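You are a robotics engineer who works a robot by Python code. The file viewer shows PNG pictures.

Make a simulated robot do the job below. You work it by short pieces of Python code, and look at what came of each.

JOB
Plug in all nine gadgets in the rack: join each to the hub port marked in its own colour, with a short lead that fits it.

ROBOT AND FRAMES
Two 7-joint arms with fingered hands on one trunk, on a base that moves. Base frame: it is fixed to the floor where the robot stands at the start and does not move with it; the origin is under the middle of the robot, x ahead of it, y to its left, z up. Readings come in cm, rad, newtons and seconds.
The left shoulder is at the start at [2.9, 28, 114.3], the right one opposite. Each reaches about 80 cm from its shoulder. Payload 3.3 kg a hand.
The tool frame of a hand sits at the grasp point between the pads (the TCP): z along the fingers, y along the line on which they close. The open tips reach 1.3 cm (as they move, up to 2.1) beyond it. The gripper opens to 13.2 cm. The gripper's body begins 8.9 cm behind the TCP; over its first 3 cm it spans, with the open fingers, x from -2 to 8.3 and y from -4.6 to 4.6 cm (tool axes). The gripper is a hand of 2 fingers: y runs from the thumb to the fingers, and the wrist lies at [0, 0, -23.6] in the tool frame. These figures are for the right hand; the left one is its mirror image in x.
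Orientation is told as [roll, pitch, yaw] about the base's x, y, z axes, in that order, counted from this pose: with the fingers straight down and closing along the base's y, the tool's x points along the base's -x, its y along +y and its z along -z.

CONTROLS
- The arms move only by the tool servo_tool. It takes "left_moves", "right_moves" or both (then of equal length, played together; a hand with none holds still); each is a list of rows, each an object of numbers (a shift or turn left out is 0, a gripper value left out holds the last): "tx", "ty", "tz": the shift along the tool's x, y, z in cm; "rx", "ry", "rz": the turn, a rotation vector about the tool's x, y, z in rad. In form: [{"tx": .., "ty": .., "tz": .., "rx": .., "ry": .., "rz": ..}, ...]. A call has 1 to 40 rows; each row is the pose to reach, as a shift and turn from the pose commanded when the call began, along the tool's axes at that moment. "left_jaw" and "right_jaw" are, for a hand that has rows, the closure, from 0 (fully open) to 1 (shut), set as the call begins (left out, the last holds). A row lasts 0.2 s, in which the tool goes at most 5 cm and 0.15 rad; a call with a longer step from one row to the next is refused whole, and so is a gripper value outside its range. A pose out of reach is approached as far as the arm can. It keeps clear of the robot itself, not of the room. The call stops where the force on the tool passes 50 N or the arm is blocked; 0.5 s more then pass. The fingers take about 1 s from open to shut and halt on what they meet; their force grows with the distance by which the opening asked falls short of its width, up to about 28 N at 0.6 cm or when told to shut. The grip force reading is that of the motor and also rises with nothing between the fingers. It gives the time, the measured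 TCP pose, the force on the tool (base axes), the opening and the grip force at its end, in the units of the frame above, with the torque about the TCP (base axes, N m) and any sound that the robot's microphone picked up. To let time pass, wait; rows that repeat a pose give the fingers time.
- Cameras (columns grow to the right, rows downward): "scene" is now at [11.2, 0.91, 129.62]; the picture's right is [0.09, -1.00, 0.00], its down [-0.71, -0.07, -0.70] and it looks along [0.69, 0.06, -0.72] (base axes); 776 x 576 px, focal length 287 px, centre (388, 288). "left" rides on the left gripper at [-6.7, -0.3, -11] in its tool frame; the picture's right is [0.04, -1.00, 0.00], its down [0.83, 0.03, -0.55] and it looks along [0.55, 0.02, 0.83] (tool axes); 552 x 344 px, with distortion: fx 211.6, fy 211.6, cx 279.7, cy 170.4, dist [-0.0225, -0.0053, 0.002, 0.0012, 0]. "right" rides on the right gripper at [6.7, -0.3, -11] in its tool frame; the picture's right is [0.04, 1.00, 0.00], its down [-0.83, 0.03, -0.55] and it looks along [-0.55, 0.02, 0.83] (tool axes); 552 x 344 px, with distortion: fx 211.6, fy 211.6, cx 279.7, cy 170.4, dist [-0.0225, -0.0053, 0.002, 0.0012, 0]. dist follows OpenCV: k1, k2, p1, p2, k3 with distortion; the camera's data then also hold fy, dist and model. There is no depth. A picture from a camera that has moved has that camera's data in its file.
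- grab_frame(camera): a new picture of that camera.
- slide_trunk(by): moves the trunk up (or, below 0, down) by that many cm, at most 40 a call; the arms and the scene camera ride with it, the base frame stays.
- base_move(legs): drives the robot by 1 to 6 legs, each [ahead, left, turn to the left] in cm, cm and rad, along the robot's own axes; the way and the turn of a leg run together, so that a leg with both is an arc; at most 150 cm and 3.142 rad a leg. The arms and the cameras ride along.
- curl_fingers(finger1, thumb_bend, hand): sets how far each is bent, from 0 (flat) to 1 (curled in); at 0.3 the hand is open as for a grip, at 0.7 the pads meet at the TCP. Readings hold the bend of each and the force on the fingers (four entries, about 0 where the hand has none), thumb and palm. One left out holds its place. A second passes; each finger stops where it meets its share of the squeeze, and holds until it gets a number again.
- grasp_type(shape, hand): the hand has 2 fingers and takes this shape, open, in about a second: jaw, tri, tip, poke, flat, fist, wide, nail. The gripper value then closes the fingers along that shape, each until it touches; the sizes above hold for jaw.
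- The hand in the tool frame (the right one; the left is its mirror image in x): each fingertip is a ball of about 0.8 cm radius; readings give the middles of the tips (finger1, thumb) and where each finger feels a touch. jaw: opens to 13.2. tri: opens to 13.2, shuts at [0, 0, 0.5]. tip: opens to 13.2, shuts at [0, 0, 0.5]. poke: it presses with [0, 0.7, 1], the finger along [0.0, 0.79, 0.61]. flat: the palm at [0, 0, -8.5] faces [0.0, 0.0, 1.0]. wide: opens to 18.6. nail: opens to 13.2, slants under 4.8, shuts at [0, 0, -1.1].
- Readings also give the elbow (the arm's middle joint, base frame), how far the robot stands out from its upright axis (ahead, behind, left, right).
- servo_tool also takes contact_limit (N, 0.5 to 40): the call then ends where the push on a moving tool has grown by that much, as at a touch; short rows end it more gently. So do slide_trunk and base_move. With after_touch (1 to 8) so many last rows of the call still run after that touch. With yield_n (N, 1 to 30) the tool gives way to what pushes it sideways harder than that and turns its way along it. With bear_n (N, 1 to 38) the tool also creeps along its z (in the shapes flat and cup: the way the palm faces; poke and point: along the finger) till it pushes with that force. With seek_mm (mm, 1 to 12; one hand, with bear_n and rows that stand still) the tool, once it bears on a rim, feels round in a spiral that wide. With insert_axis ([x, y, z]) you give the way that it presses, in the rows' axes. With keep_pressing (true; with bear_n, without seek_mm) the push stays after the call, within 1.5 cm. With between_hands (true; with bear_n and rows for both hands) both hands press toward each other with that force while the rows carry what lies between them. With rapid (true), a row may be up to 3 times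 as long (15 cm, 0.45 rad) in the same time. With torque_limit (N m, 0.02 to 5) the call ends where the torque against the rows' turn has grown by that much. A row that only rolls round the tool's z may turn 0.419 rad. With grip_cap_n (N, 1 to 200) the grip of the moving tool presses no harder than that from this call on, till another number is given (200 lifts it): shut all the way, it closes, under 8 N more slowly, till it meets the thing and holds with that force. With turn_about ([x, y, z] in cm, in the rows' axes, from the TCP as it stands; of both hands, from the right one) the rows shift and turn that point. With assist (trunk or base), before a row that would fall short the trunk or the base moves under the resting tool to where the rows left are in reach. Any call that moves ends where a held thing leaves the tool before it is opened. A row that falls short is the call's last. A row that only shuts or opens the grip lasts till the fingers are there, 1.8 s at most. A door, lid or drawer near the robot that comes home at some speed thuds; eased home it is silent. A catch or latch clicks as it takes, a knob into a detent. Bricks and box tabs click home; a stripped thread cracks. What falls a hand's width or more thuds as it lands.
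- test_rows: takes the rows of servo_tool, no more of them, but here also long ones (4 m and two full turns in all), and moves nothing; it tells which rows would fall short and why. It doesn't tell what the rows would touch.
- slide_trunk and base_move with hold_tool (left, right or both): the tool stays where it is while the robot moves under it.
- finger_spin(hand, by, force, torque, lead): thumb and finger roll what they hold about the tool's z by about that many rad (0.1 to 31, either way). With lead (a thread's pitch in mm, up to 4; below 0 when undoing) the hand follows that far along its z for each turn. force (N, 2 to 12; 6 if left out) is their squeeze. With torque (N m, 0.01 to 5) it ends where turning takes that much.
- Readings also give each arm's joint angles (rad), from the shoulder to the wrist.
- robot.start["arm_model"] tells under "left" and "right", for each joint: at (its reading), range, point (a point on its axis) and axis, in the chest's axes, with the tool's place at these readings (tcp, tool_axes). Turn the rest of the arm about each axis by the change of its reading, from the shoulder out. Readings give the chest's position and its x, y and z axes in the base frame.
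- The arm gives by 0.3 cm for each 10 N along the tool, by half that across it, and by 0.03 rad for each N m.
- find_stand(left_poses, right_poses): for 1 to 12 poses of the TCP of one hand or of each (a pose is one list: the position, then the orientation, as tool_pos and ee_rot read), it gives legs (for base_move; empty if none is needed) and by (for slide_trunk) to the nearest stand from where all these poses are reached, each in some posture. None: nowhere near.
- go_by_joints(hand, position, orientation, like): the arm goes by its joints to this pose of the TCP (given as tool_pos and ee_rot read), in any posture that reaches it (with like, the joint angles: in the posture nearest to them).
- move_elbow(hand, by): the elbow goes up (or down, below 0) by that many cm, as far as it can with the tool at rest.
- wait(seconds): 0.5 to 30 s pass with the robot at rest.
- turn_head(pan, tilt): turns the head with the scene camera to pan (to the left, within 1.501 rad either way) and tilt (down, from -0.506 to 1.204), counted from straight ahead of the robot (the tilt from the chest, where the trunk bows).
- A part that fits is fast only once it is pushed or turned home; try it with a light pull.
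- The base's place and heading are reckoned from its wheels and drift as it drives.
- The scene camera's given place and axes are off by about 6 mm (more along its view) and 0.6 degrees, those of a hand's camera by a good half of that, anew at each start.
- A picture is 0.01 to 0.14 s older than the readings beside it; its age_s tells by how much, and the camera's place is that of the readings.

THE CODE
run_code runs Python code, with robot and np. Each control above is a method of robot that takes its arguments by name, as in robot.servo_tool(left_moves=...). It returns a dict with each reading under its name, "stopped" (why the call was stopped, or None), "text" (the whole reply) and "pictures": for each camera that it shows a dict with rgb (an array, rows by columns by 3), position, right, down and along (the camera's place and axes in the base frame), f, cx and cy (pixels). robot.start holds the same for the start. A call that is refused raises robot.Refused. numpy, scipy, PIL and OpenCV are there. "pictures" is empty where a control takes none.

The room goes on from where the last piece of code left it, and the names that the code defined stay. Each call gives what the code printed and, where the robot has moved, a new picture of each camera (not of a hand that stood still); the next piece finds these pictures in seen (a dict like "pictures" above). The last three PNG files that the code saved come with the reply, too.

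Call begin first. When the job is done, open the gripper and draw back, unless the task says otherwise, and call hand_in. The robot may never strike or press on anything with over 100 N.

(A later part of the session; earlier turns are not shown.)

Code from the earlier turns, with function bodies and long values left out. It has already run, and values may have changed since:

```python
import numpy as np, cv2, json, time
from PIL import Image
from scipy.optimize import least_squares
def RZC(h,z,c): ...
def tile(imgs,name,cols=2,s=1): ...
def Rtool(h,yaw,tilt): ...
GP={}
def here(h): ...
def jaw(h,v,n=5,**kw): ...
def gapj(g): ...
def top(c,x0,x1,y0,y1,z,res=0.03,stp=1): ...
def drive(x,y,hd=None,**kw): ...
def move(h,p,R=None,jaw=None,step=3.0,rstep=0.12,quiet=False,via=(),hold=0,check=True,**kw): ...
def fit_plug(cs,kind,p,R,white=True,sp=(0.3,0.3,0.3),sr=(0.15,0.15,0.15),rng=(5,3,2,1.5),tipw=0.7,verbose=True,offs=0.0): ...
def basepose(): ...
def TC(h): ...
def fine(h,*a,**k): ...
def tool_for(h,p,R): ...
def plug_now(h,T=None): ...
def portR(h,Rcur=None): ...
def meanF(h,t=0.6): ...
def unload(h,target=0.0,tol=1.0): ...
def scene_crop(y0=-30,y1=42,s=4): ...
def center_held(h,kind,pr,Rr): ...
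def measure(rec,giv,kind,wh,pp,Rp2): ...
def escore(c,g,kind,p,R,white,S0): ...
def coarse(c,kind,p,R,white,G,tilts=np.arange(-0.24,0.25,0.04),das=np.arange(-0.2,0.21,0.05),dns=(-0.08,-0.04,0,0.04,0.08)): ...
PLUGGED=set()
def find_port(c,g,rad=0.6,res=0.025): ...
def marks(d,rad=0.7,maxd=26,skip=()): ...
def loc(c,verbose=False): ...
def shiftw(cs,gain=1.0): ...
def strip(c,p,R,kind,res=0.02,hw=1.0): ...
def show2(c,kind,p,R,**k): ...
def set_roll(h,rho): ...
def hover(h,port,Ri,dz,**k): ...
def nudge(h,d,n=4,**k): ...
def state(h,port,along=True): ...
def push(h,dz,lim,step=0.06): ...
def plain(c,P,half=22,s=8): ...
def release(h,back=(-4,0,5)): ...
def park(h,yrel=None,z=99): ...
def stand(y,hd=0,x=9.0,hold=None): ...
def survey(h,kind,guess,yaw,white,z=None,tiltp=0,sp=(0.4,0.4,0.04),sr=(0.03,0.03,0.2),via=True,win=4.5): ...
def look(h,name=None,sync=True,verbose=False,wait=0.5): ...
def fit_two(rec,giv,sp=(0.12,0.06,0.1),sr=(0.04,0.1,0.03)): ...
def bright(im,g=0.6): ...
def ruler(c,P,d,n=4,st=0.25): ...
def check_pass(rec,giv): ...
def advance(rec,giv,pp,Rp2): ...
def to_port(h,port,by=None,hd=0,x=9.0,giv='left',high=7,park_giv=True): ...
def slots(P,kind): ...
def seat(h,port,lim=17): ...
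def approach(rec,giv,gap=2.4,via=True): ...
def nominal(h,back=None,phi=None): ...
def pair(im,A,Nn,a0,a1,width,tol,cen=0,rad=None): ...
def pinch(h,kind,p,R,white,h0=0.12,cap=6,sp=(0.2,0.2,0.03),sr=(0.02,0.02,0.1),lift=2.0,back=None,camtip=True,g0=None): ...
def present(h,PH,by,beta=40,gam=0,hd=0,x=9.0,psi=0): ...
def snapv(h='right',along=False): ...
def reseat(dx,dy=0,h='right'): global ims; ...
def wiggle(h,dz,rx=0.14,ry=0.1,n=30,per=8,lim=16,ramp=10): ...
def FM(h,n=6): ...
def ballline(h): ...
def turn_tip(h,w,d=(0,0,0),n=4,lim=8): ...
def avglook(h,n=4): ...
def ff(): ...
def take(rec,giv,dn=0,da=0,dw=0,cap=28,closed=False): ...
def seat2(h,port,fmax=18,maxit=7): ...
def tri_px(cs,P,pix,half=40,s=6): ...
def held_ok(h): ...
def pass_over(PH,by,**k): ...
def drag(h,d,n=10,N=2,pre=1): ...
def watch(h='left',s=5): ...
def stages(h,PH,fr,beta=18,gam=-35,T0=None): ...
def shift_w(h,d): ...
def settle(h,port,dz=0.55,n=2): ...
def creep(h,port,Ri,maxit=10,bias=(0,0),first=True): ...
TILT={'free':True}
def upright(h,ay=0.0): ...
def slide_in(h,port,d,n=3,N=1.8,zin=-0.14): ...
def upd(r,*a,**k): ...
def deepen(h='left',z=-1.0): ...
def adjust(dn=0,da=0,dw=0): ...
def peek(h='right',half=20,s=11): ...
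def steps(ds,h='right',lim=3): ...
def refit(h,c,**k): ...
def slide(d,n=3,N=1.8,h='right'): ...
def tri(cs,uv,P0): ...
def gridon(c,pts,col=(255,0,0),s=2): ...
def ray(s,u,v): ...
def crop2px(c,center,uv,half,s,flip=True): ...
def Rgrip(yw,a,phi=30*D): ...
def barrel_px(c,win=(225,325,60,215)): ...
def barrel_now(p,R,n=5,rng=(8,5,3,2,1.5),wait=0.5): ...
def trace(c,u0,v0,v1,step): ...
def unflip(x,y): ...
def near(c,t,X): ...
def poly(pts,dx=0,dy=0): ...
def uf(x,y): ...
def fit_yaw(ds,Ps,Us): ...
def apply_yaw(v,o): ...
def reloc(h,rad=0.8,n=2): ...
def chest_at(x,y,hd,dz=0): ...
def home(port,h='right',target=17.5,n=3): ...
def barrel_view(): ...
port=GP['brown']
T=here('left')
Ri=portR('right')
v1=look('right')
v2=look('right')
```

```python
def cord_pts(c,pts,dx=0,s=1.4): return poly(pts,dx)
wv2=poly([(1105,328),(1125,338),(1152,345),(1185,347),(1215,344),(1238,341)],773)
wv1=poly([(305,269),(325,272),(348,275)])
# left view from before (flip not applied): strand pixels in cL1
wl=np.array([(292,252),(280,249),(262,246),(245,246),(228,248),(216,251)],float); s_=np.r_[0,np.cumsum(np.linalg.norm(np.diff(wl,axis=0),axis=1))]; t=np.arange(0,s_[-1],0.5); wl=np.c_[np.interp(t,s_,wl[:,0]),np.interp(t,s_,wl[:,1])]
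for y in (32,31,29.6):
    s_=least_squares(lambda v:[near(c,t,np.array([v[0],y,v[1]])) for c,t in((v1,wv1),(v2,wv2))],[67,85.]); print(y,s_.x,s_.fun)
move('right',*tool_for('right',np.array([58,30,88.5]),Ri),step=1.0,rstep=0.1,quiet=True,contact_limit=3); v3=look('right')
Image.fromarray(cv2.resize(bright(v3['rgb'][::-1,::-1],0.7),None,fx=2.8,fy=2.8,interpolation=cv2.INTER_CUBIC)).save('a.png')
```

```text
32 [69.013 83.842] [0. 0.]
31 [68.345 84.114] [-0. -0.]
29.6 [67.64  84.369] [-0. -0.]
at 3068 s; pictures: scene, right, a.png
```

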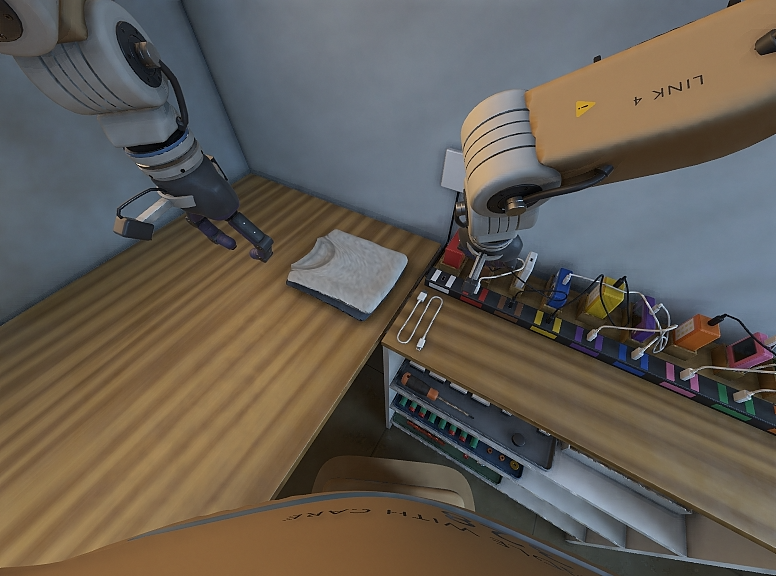

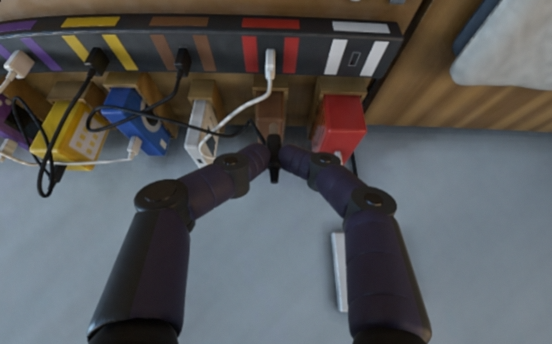

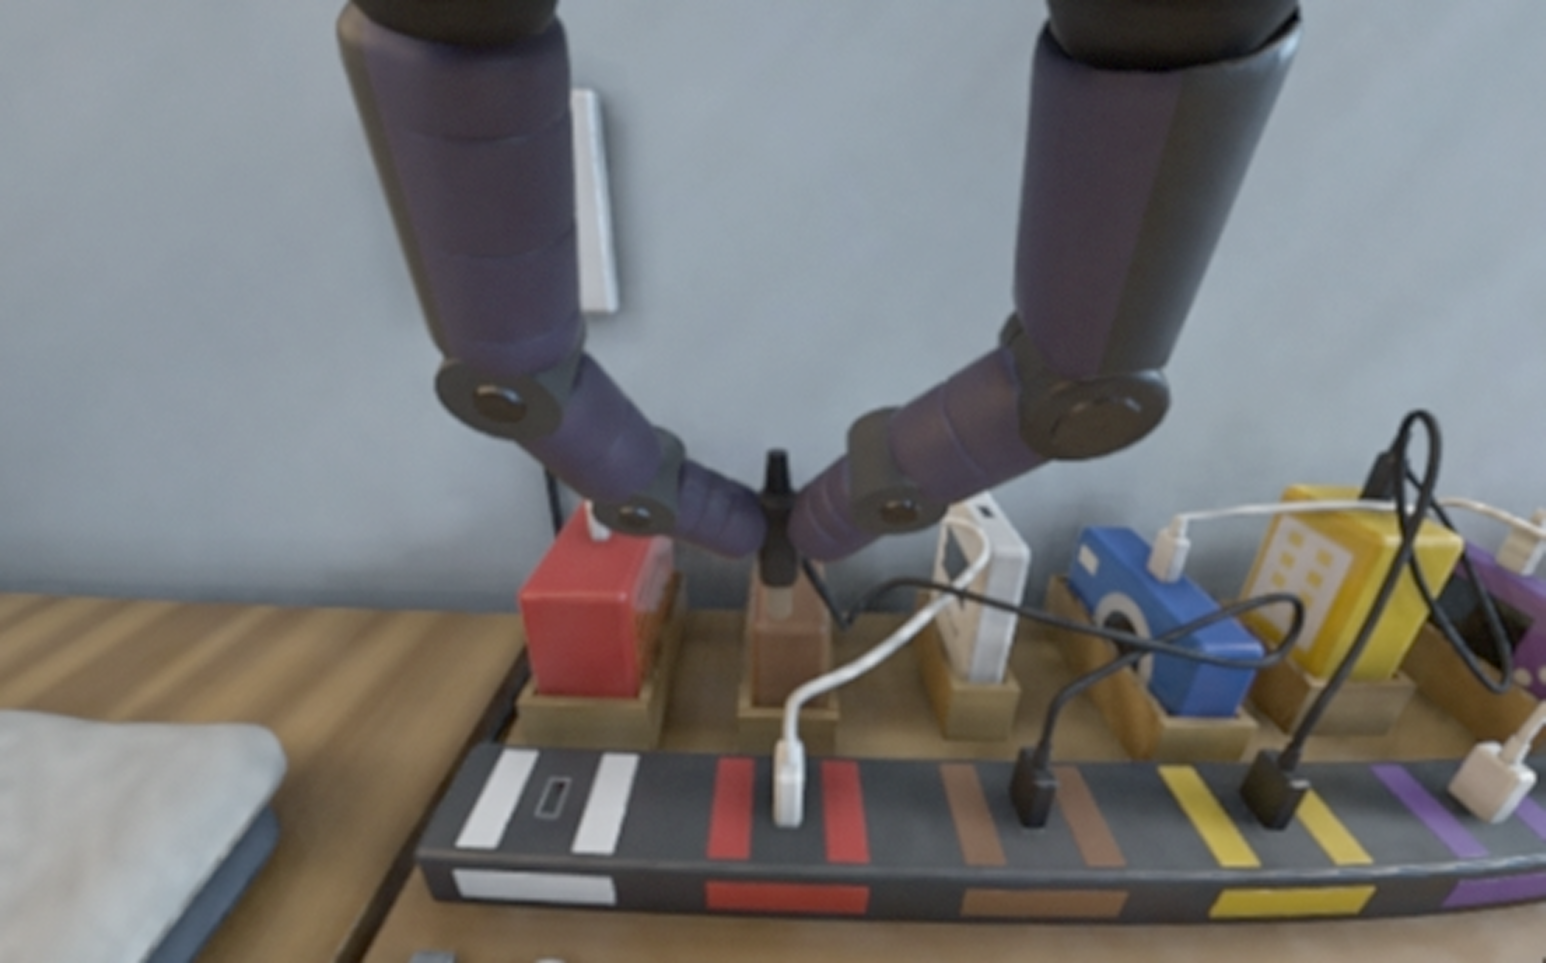

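```python
TILT['free']=False
move('right',*tool_for('right',np.array([63,29.6,85.2]),Ri),step=0.8,quiet=True,contact_limit=2.5); w1=look('right'); p3,R3=refit('right',w1); print(p3,w1['nm'])
fine('right',*tool_for('right',np.array([65.3,29.6,84.65]),Ri),step=0.4,quiet=True,contact_limit=2); w2=look('right'); print(plug_now('right')[0],w2['nm'])
fine('right',*tool_for('right',np.array([68.6,29.6,84.65]),Ri),step=0.3,contact_limit=2); w3=look('right'); print(plug_now('right')[0],w3['nm'])
fine('right',*tool_for('right',np.array([67.5,29.6,84.7]),Ri),step=0.3,contact_limit=2); w4=look('right'); print(plug_now('right')[0],w4['nm'])
tile([bright(plain(c,port+[0,0,1],64,3),0.7) for c in (w1,w2,w3,w4)],'a.png',4)
```

```text
refit front 33 w0.88 relief 98 w0.48 a [ 0.005  0.002 -1.   ] ball [-1.516 -0.    -0.056]
[63.142 29.649 85.172] 1
[65.308 29.701 84.63 ] 1
right pos [68.4  29.46 86.63] rot [ 0.016 -0.558 -0.009] F [0.1, -0.1, -0.2] gap 0.67 grip 27.7 q [ 1.83  0.03 -2.15  1.14 -1.12 -0.13  1.59] | stop: None
[68.67  29.619 84.638] 2
right pos [67.2  29.45 86.52] rot [ 0.015 -0.557 -0.008] F [-0.8, 0.9, 0.6] gap 0.67 grip 27.7 q [ 1.84  0.04 -2.13  1.21 -1.14 -0.16  1.63] | stop: None
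[67.49  29.579 84.647] 1
at 3078 s; pictures: scene, right, a.png
```

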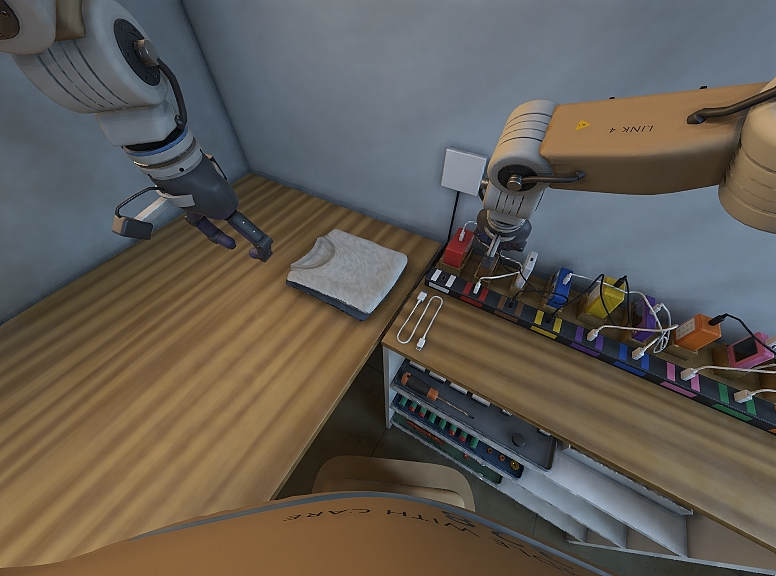

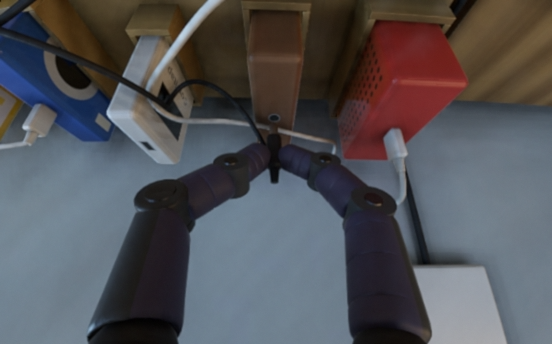

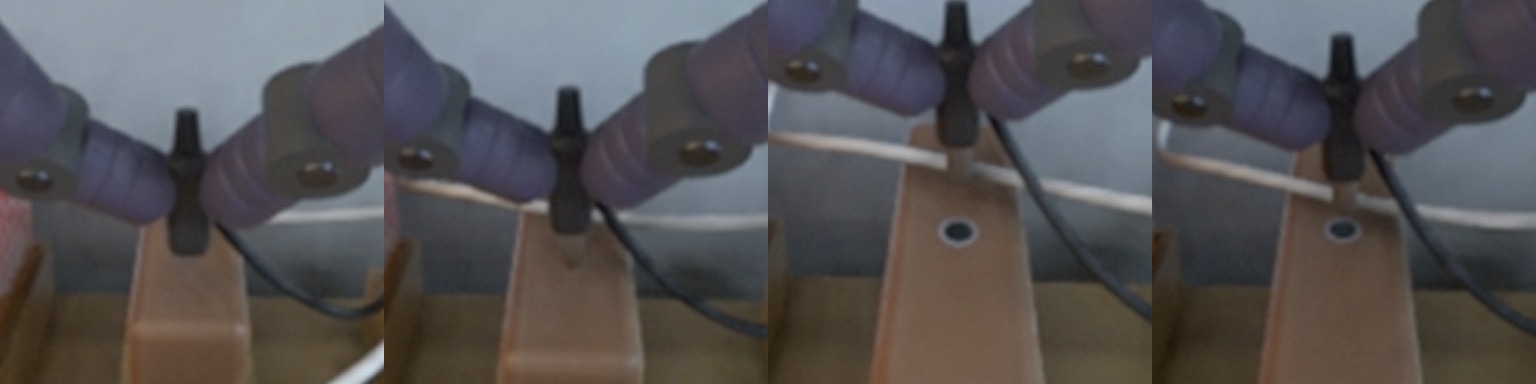

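```python
fine('right',*tool_for('right',np.array([71.2,29.6,84.5]),Ri),step=0.4,contact_limit=2); upd(robot.wait(seconds=2)); w3=look('right'); print(plug_now('right')[0],w3['nm'])
fine('right',*tool_for('right',np.array([67.5,29.6,84.65]),Ri),step=0.4,contact_limit=2); upd(robot.wait(seconds=1)); w4=look('right'); print(plug_now('right')[0],w4['nm'])
tile([bright(plain(c,port+[0,0,1],80,4),0.7) for c in (w3,w4)],'a.png',2)
```

```text
right pos [70.82 29.44 86.46] rot [ 0.021 -0.55  -0.011] F [-0.1, 0.0, 0.6] gap 0.67 grip 28.0 q [ 1.8   0.01 -2.17  0.99 -1.08 -0.07  1.48] | stop: None
[71.11  29.552 84.538] 2
right pos [67.41 29.59 86.56] rot [ 0.021 -0.55  -0.012] F [0.4, -0.8, -0.4] gap 0.67 grip 27.8 q [ 1.83  0.05 -2.11  1.2  -1.15 -0.16  1.61] | stop: None
[67.656 29.586 84.651] 1
at 3087 s; pictures: scene, a.png
```

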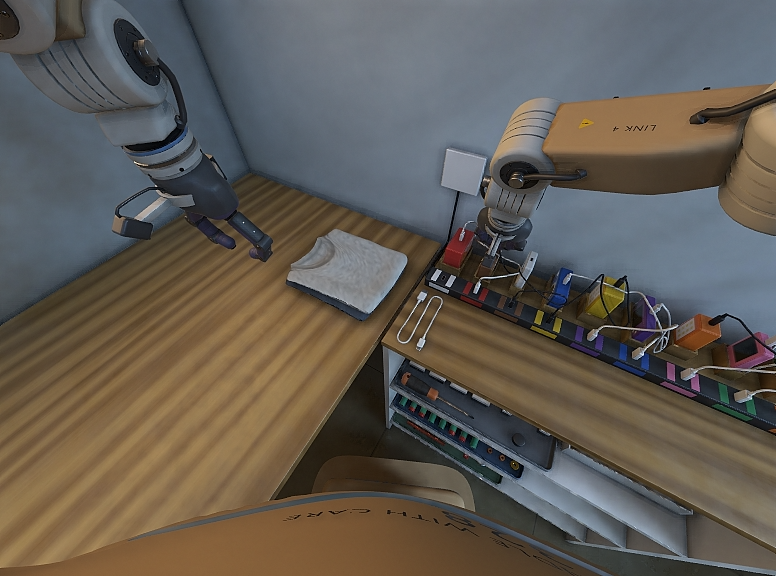

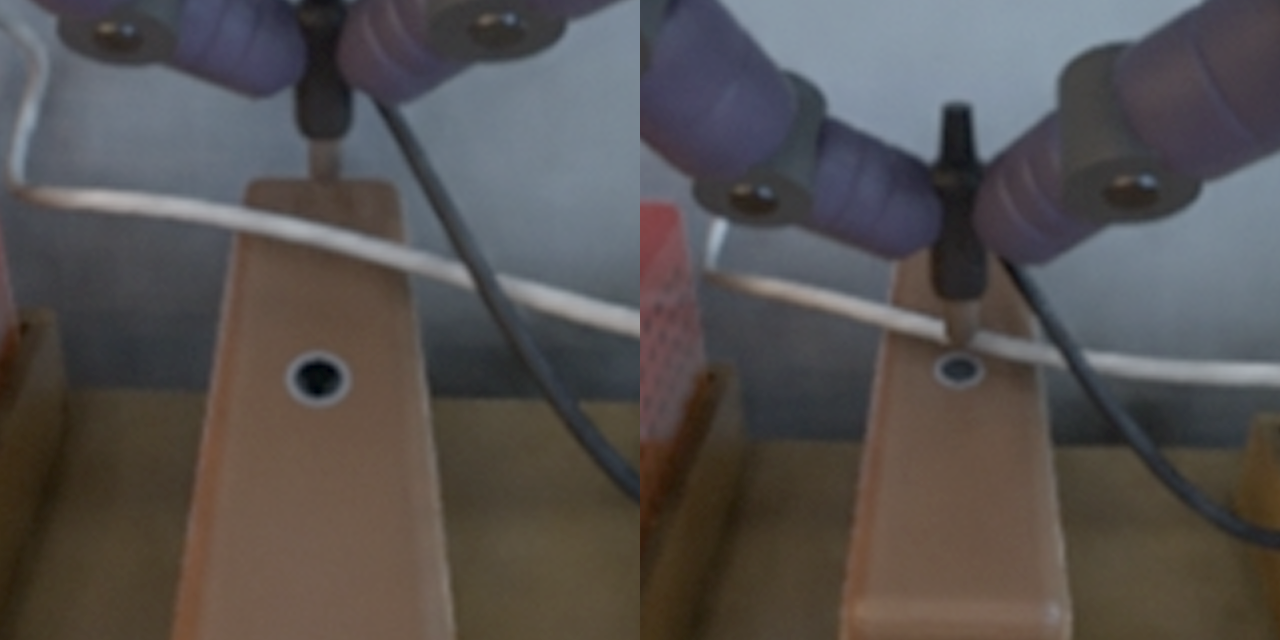

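```python
cen=port+[0,0,1]
def cp_(c,pts,dx=0):
    P=np.array([crop2px(c,cen,(x-dx,y),80,4) for x,y in pts]); s_=np.r_[0,np.cumsum(np.linalg.norm(np.diff(P,axis=0),axis=1))]; t=np.arange(0,s_[-1],0.5); return np.c_[np.interp(t,s_,P[:,0]),np.interp(t,s_,P[:,1])]
a3=cp_(w3,[(200,210),(260,222),(320,238),(400,258),(450,272)]); a4=cp_(w4,[(840,302),(900,318),(940,328),(990,344),(1030,353)],640)
s_=least_squares(lambda v:[near(c,t,np.array([v[0],29.6,v[1]])) for c,t in((w3,a3),(w4,a4))],[68.5,83.5]); print(s_.x)
for c,t in((w3,a3),(w4,a4)): print(least_squares(lambda v:[near(c,t,np.array([v[0],29.6,83.3]))],[68.5]).x)
```

```text
[80.07  74.577]
[70.028]
[68.358]
at 3087 s; pictures: none, as the robot has not moved
```

```python
fine('right',*tool_for('right',np.array([67.5,29.6,84.25]),Ri),step=0.2,contact_limit=2,quiet=True); w2=look('right'); print(plug_now('right')[0],w2['nm'])
fine('right',*tool_for('right',np.array([72.3,29.6,84.25]),Ri),step=0.4,contact_limit=2); upd(robot.wait(seconds=3)); w3=look('right'); print(plug_now('right')[0],w3['nm'])
fine('right',*tool_for('right',np.array([66.8,29.6,84.6]),Ri),step=0.4,contact_limit=2); upd(robot.wait(seconds=1)); w4=look('right'); print(plug_now('right')[0],w4['nm'])
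tile([bright(plain(c,port+[1,0,1],80,3),0.7) for c in (w2,w3,w4)],'a.png',3)
```

```text
[67.515 29.509 84.194] 1
right pos [71.91 29.58 86.33] rot [ 0.016 -0.557 -0.008] F [-0.4, -0.1, 0.7] gap 0.67 grip 28.2 q [ 1.76  0.   -2.13  0.89 -1.09 -0.09  1.39] | stop: None
[72.246 29.61  84.447] 2
right pos [66.42 29.32 86.38] rot [ 0.017 -0.554 -0.009] F [-0.2, 0.1, 0.3] gap 0.67 grip 27.7 q [ 1.8   0.07 -2.03  1.23 -1.21 -0.23  1.61] | stop: None
[66.776 29.489 84.453] 1
at 3100 s; pictures: scene, right, a.png
```

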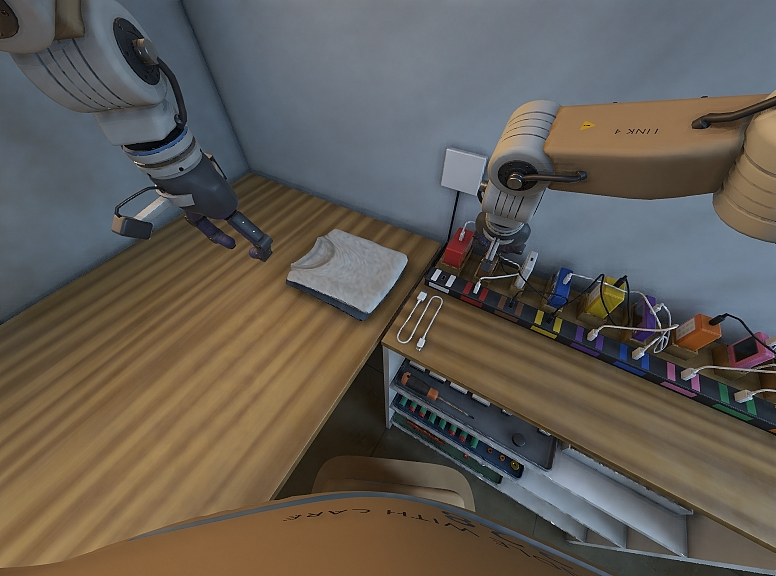

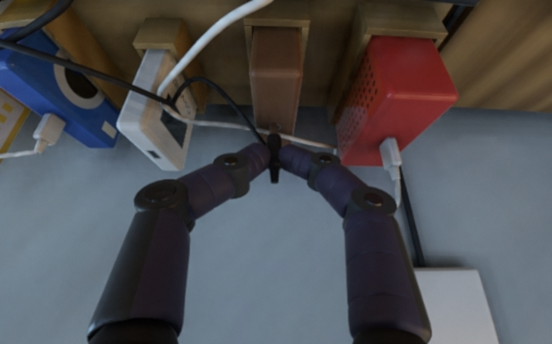

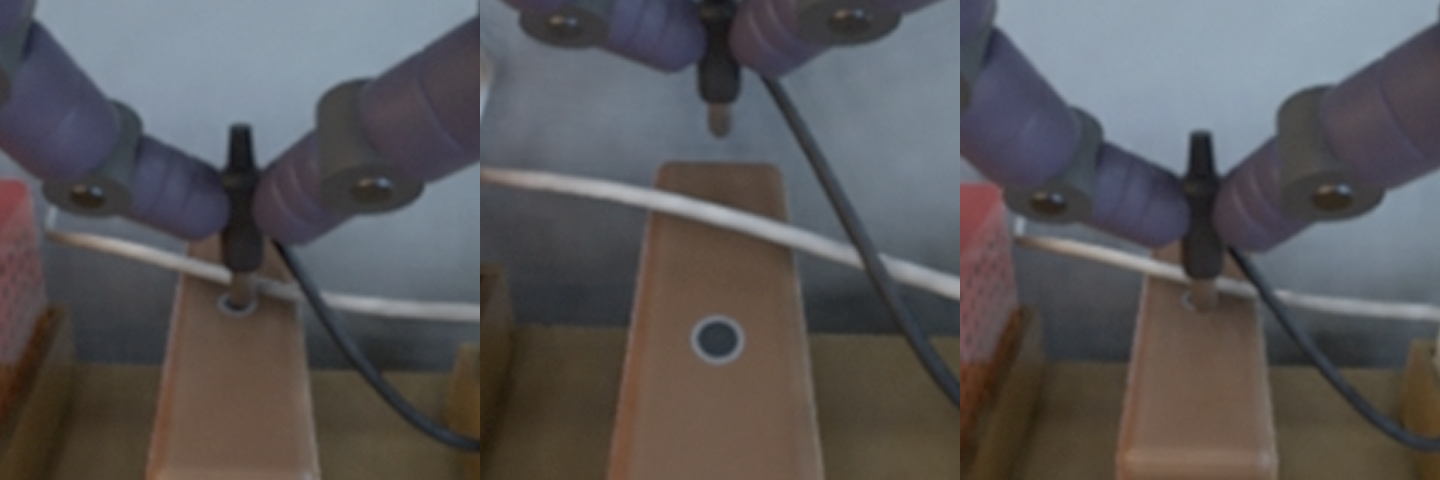

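```python
print(w3['position'],w4['position'],w2['position'])
V=[]
for P in [(64.5,29.6,86.5),(68.5,29.6,88.5),(71,29.6,88.5)]:
    fine('right',*tool_for('right',np.array(P),Ri),step=0.6,contact_limit=2,quiet=True); V.append(look('right'))
cen=port+[1,0,1]
tile([bright(plain(c,cen,60,4),0.7) for c in V],'a.png',3); print([c['nm'] for c in V])
```

```text
[61.039 29.673 91.808] [55.602 29.528 91.865] [56.352 29.575 91.623]
[1, 2, 2]
at 3107 s; pictures: scene, right, a.png
```

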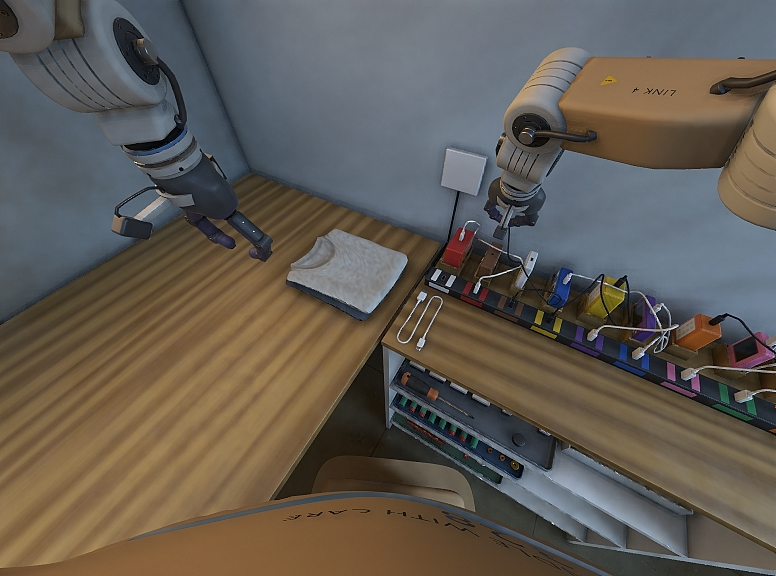

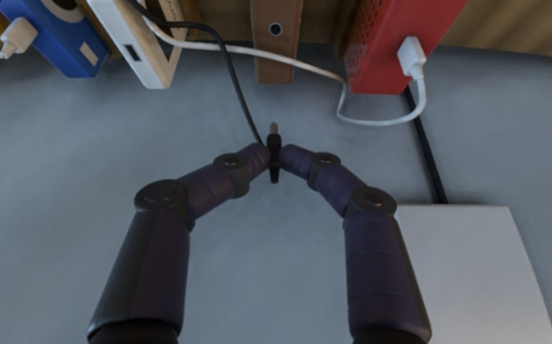

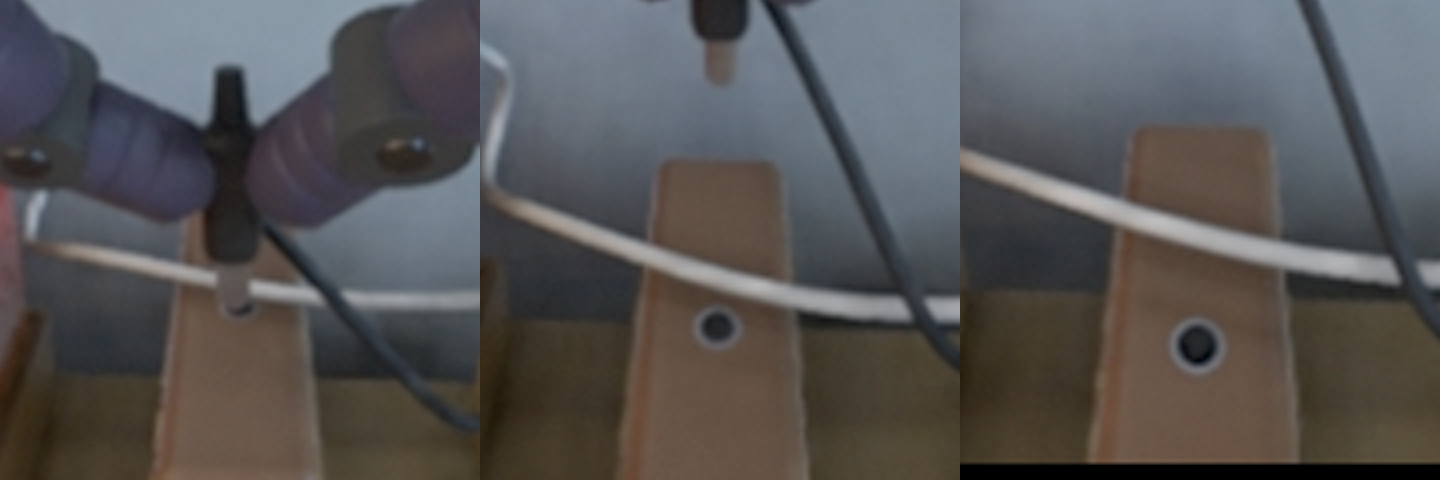

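```python
fine('right',*tool_for('right',np.array([65.5,29.6,84.6]),Ri),via=[tool_for('right',np.array([65.5,29.6,87.5]),Ri)],step=0.8,contact_limit=2,quiet=True); look('right')
fine('right',*tool_for('right',np.array([67.7,29.6,84.5]),Ri),step=0.3,contact_limit=2,quiet=True)
creep('right',port,Ri,bias=(0.02,0))
```

```text
tip-port [ 0.078 -0.054  0.38 ] tilt 0.007 F [0.12, -0.14, 0.03] nm 1
tip-port [0.144 0.084 0.302] tilt 0.006 F [-0.18, -0.4, -0.02] nm 1
tip-port [-0.037 -0.031  0.266] tilt 0.006 F [-0.46, -0.43, -0.11] nm 1
tip-port [0.046 0.047 0.186] tilt 0.006 F [0.01, -0.24, 0.24] nm 1
tip-port [ 0.164 -0.056  0.08 ] tilt 0.007 F [0.14, 0.0, 0.28] nm 1
tip-port [ 0.018 -0.003 -0.021] tilt 0.007 F [-0.27, 0.45, 0.12] nm 1
tip-port [-0.054  0.072 -0.145] tilt 0.006 F [-0.27, 0.28, 2.54] nm 1
at 3123 s; pictures: scene, right, a.png
```

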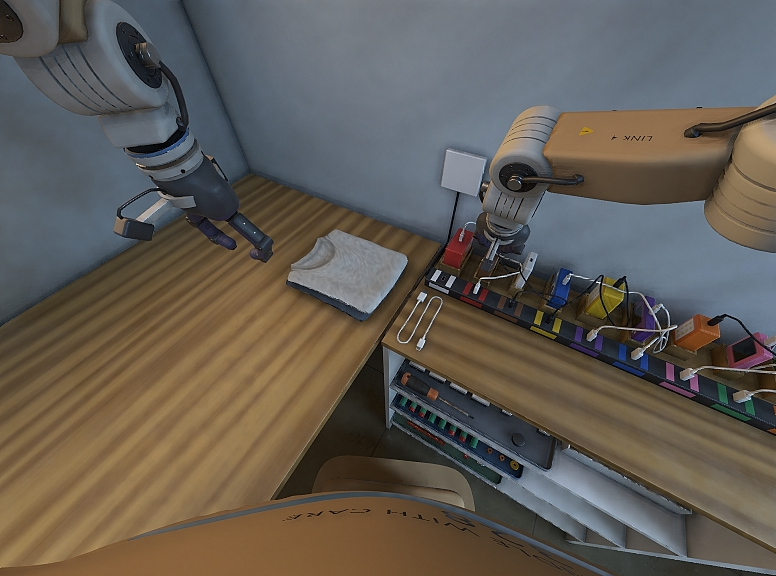

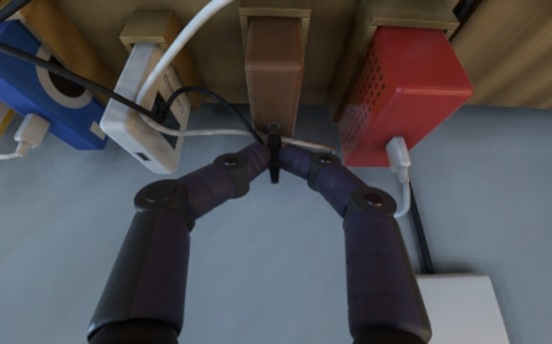

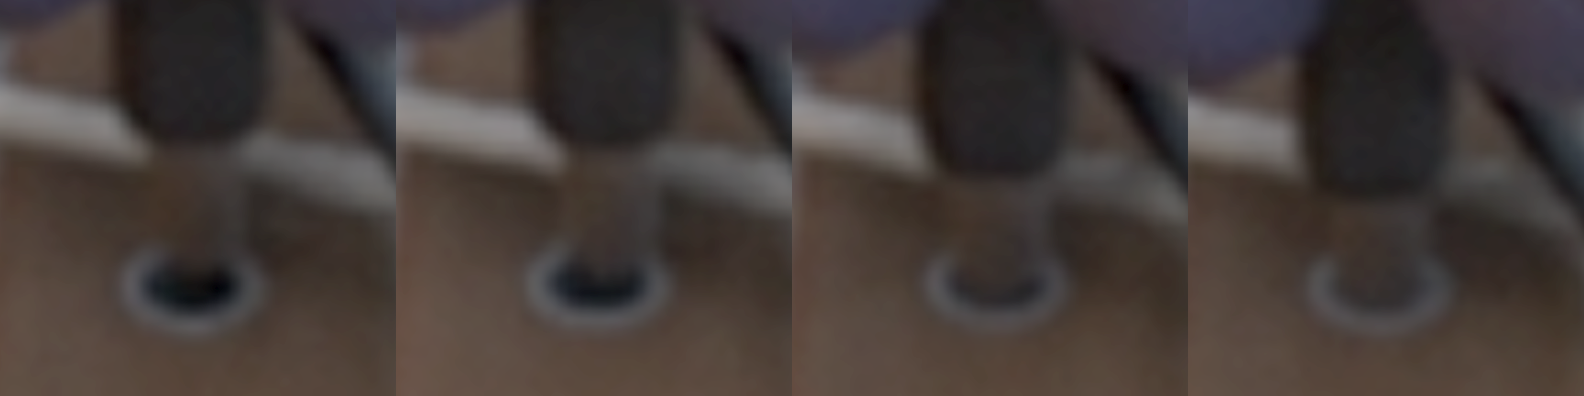

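```python
SKIP={'brown'}
seat2('right',port)
```

```text
step 0 F [-0.63  0.11  2.41] M [-0.01  0.01  0.01] sunk -0.00 
  step 1 F [-0.407 -0.117  6.057] M [-0.013 -0.007  0.02 ] sunk 0.29 
  step 2 F [-0.33  -0.103 10.167] M [-0.01  -0.037  0.007] sunk 0.36 
   >> heard: snap
  step 3 F [0.27 0.1  9.04] M [ 0.01 -0.02  0.  ] sunk 0.84 SNAP
  step 4 F [ 0.37 -0.47 14.78] M [ 0.03 -0.05  0.  ] sunk 0.90 SNAP
SNAP
at 3134 s; pictures: scene, right, a.png
```

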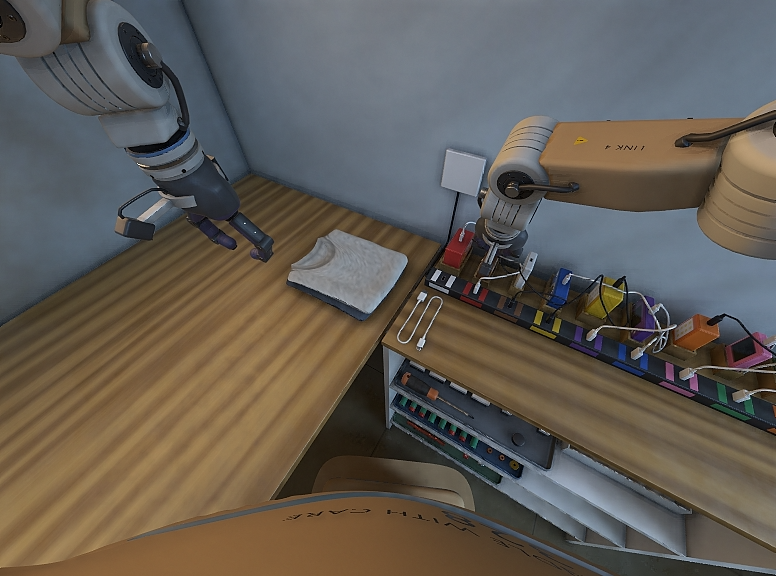

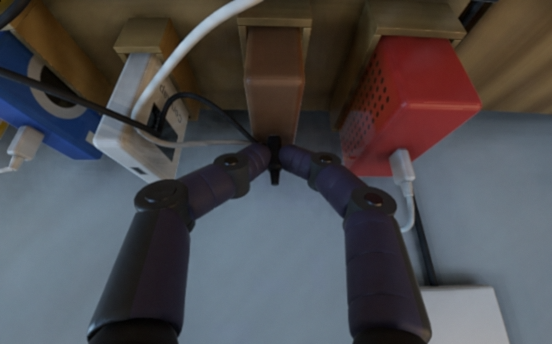

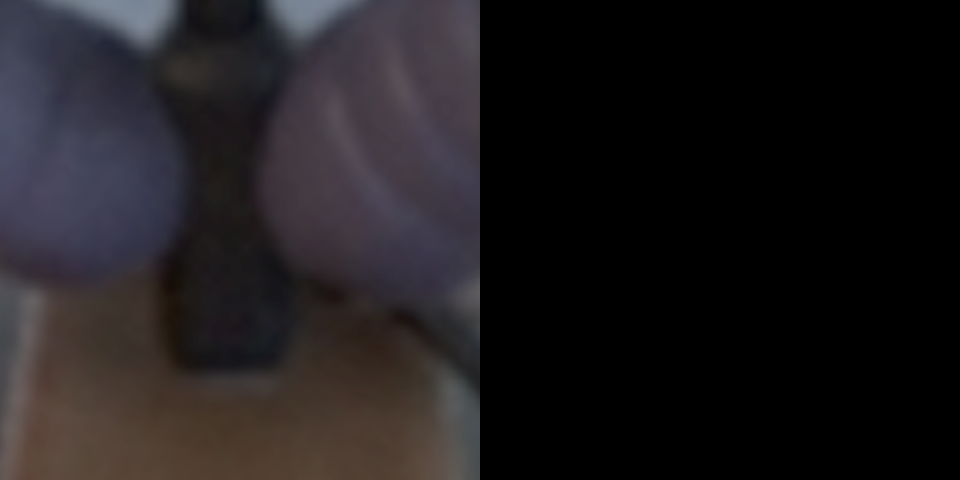

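```python
home(port,n=2,target=18); im_h=np.array(Image.open('a.png'))[:,:800]
release('right',back=(-2,0,6))
SKIP=set(); TILT['free']=True; TILT['skip']=False; PLUGGED.add('brown')
c=avglook('right',2); a1=bright(plain(c,port+[0,0,1],25,8),0.7)
move('right',(56,25,96),None,quiet=True,contact_limit=3); c=look('right'); cB=c
tile([im_h,a1,cv2.resize(bright(c['rgb'][::-1,::-1],0.7),None,fx=1.45,fy=1.45,interpolation=cv2.INTER_CUBIC)],'a.png',2)
```

```text
F [ 0.42 -0.2  14.71] z 84.92
F [-0.343 -0.584 16.91 ] z 84.89
F [-0.398 -0.495 17.94 ] z 84.93
right pos [63.18 29.47 92.77] rot [ 0.021 -0.554 -0.014] F [0.0, -0.5, -0.1] gap 2.41 grip 0.0 q [ 1.98  0.06 -2.04  1.43 -1.28 -0.12  1.79] | stop: None
at 3155 s; pictures: scene, right, a.png
```

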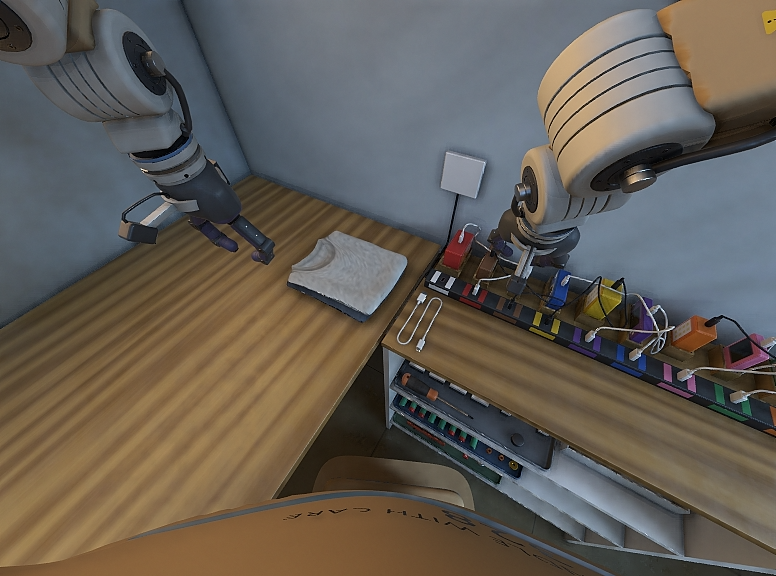

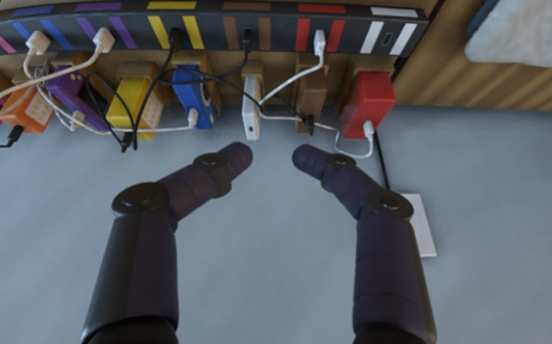

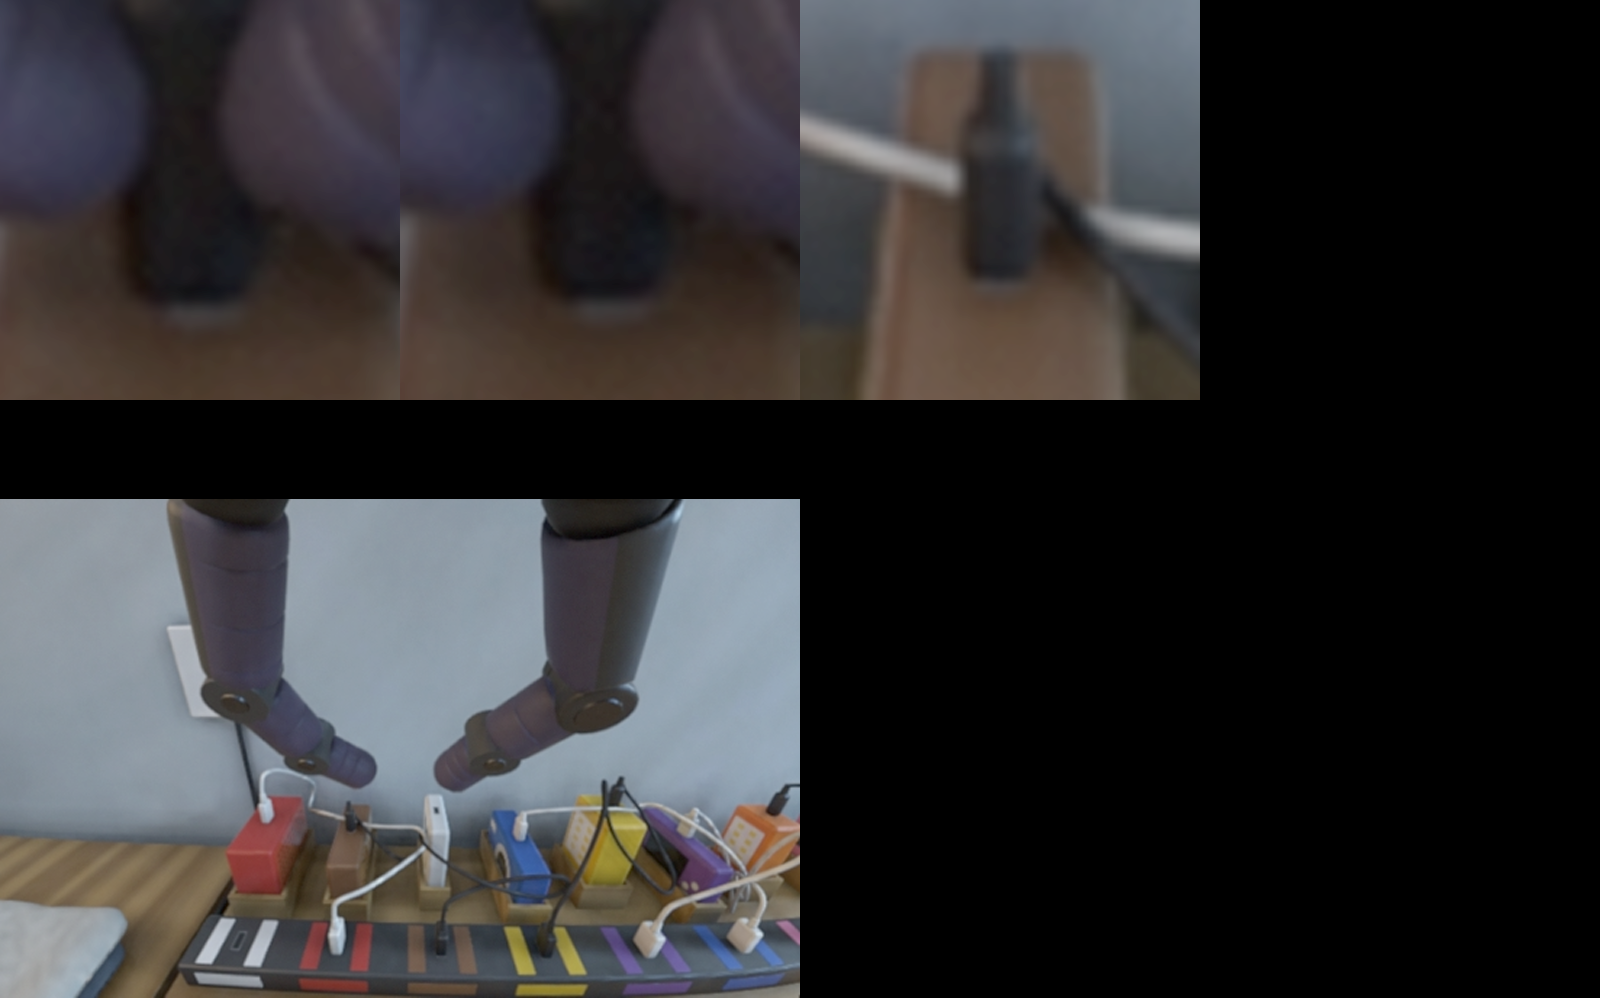

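```python
move('right',(51,16,99),None,quiet=True); park('right')
stand(21.8); print(basepose())
move('left',(50,31,87),Rtool('left',0,0),step=3,quiet=True,jaw=gapj(4.5)); reloc('left'); c=look('left'); print(c['nm'],c['shift'])
move('left',(48,38,92),Rtool('left',-90,0),quiet=True)
move('left',(49,39,90),Rtool('left',-135,0),quiet=True)
move('left',(50,39.5,88),Rtool('left',-180,0),quiet=True,jaw=gapj(2.1))
pp,Rp=survey('left','A',(54.8,39.75),0,True,via=False)
```

```text
base [ 6.702 21.881 -0.006] None
base [ 8.891 21.772 -0.006] None
[ 8.891 21.772 -0.006]
no marks
1 [ 0.087 -0.016  0.071]
left pos [54.21 39.87 79.54] rot [ 0.002 -0.    -0.001] F [0.7, 0.4, -0.1] gap 2.14 grip 0.1 q [ 1.81  0.2  -2.23  1.39 -0.99  0.29 -1.92] | stop: None
fit A p [54.869 39.808 76.416] a [0.999 0.001 0.041] n [-0.041 -0.01   0.999] d [ 0.069  0.058 -0.009  0.01  -0.041  0.001] pts [88] rms 0.31 offs
at 3180 s; pictures: scene, right, left, a.png
```

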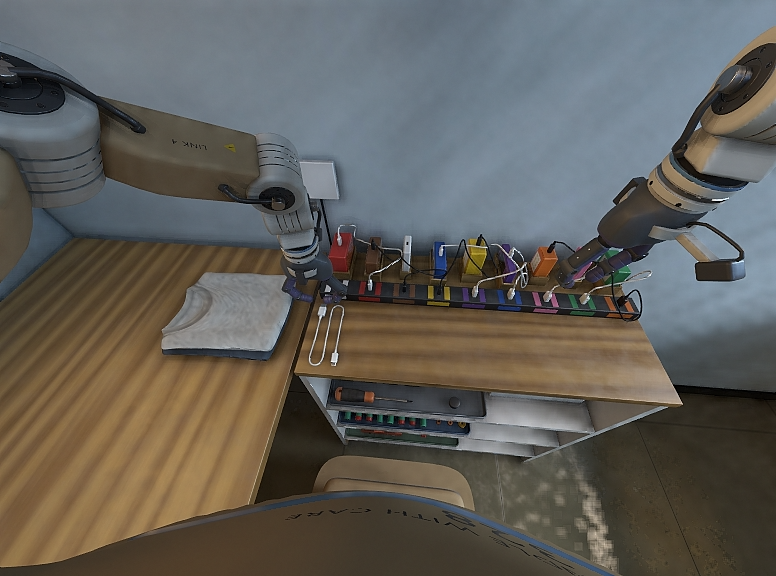

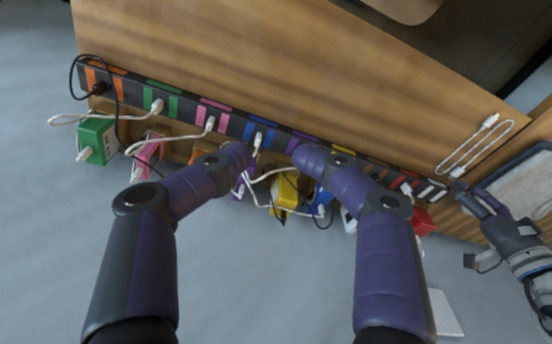

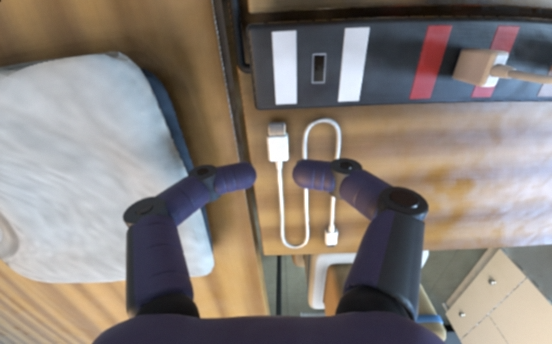

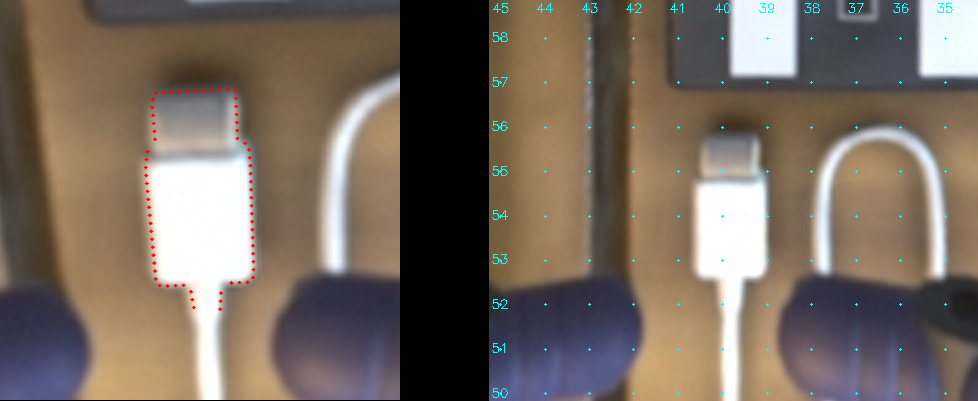

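```python
Rg=RZC('left',(0,0,-1),Rp[:,0]*[1,1,0]); G=pp-0.3*Rp[:,0]
fine('left',(G[0],G[1],76.9),Rg,step=0.8,contact_limit=2,quiet=True); c=look('left')
p2,R2=fit_plug([c],'A',pp,Rp,True,sp=(0.2,0.2,0.03),sr=(0.02,0.02,0.1),rng=(4,3,2,1.5),verbose=False); G=p2-0.3*R2[:,0]
r=fine('left',(G[0],G[1],75.87),Rg,step=0.1,contact_limit=1.5); i1=look('left')
jaw('left',gapj(3.1),n=3,quiet=True)
nudge('left',np.array([0,-0.45,0]),contact_limit=1.5); i2=look('left')
T=here('left'); fine('left',T[0]+[0,0.4,2.5],None,via=[(T[0]+[0,0,0.8],None)],step=0.6,quiet=True); jaw('left',gapj(2.1),n=4,quiet=True); i3=look('left')
tile([top(c_,49,58,33,49,76.3,0.03) for c_ in (i1,i2,i3)],'a.png',3)
```

```text
left pos [54.7  39.69 75.89] rot [-0.006  0.002  0.005] F [-0.7, -0.4, 1.4] gap 2.06 grip 0.1 q [ 1.7   0.16 -2.22  1.27 -0.98  0.26 -1.97] | stop: stopped in row 12 (left hand): the force on the tool changed by as much as was asked; the commanded pose now lies on the row's line, as far along as the tool got
left pos [54.74 39.61 75.91] rot [-0.009  0.002  0.008] F [0.1, -1.3, 1.3] gap 3.09 grip 0.1 q [ 1.7   0.16 -2.22  1.27 -0.98  0.27 -1.97] | stop: stopped in row 3 (left hand): the force on the tool changed by as much as was asked; the commanded pose now lies on the row's line, as far along as the tool got
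at 3193 s; pictures: scene, left, a.png
```

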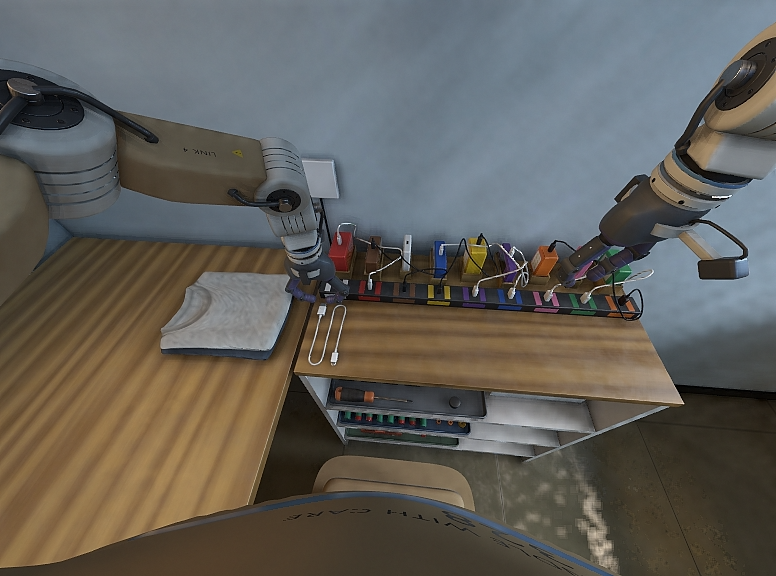

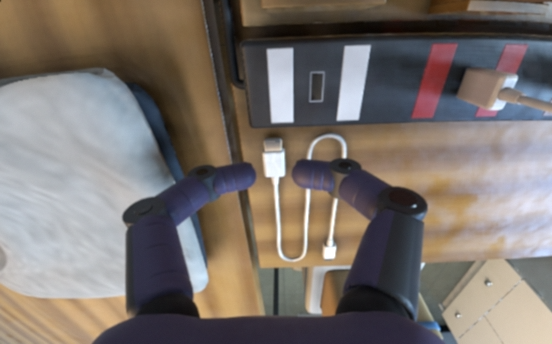

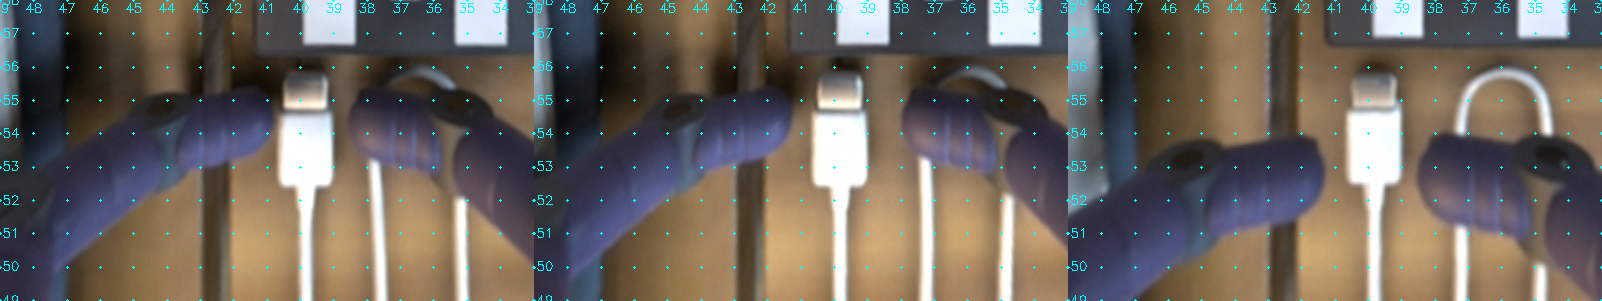

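```python
pinch('left','A',p2,R2,True,h0=0.08,back=0.48,press=2.5,lift=1.5)
```

```text
before closing [-0.531 -0.091 -0.589] tcp z 75.81
pressed z 75.70 [-0.9, -1.2, 1.4]
held [-0.379 -0.104 -0.645] [-0.998  0.01  -0.056] gap 1.28 [4.8, 0.0, 0.0, 0.0, 4.8, 0.1] [[0.06, 0.7, -1.13], [0.02, -0.83, -1.22]]
at 3201 s; pictures: scene, left, a.png
```

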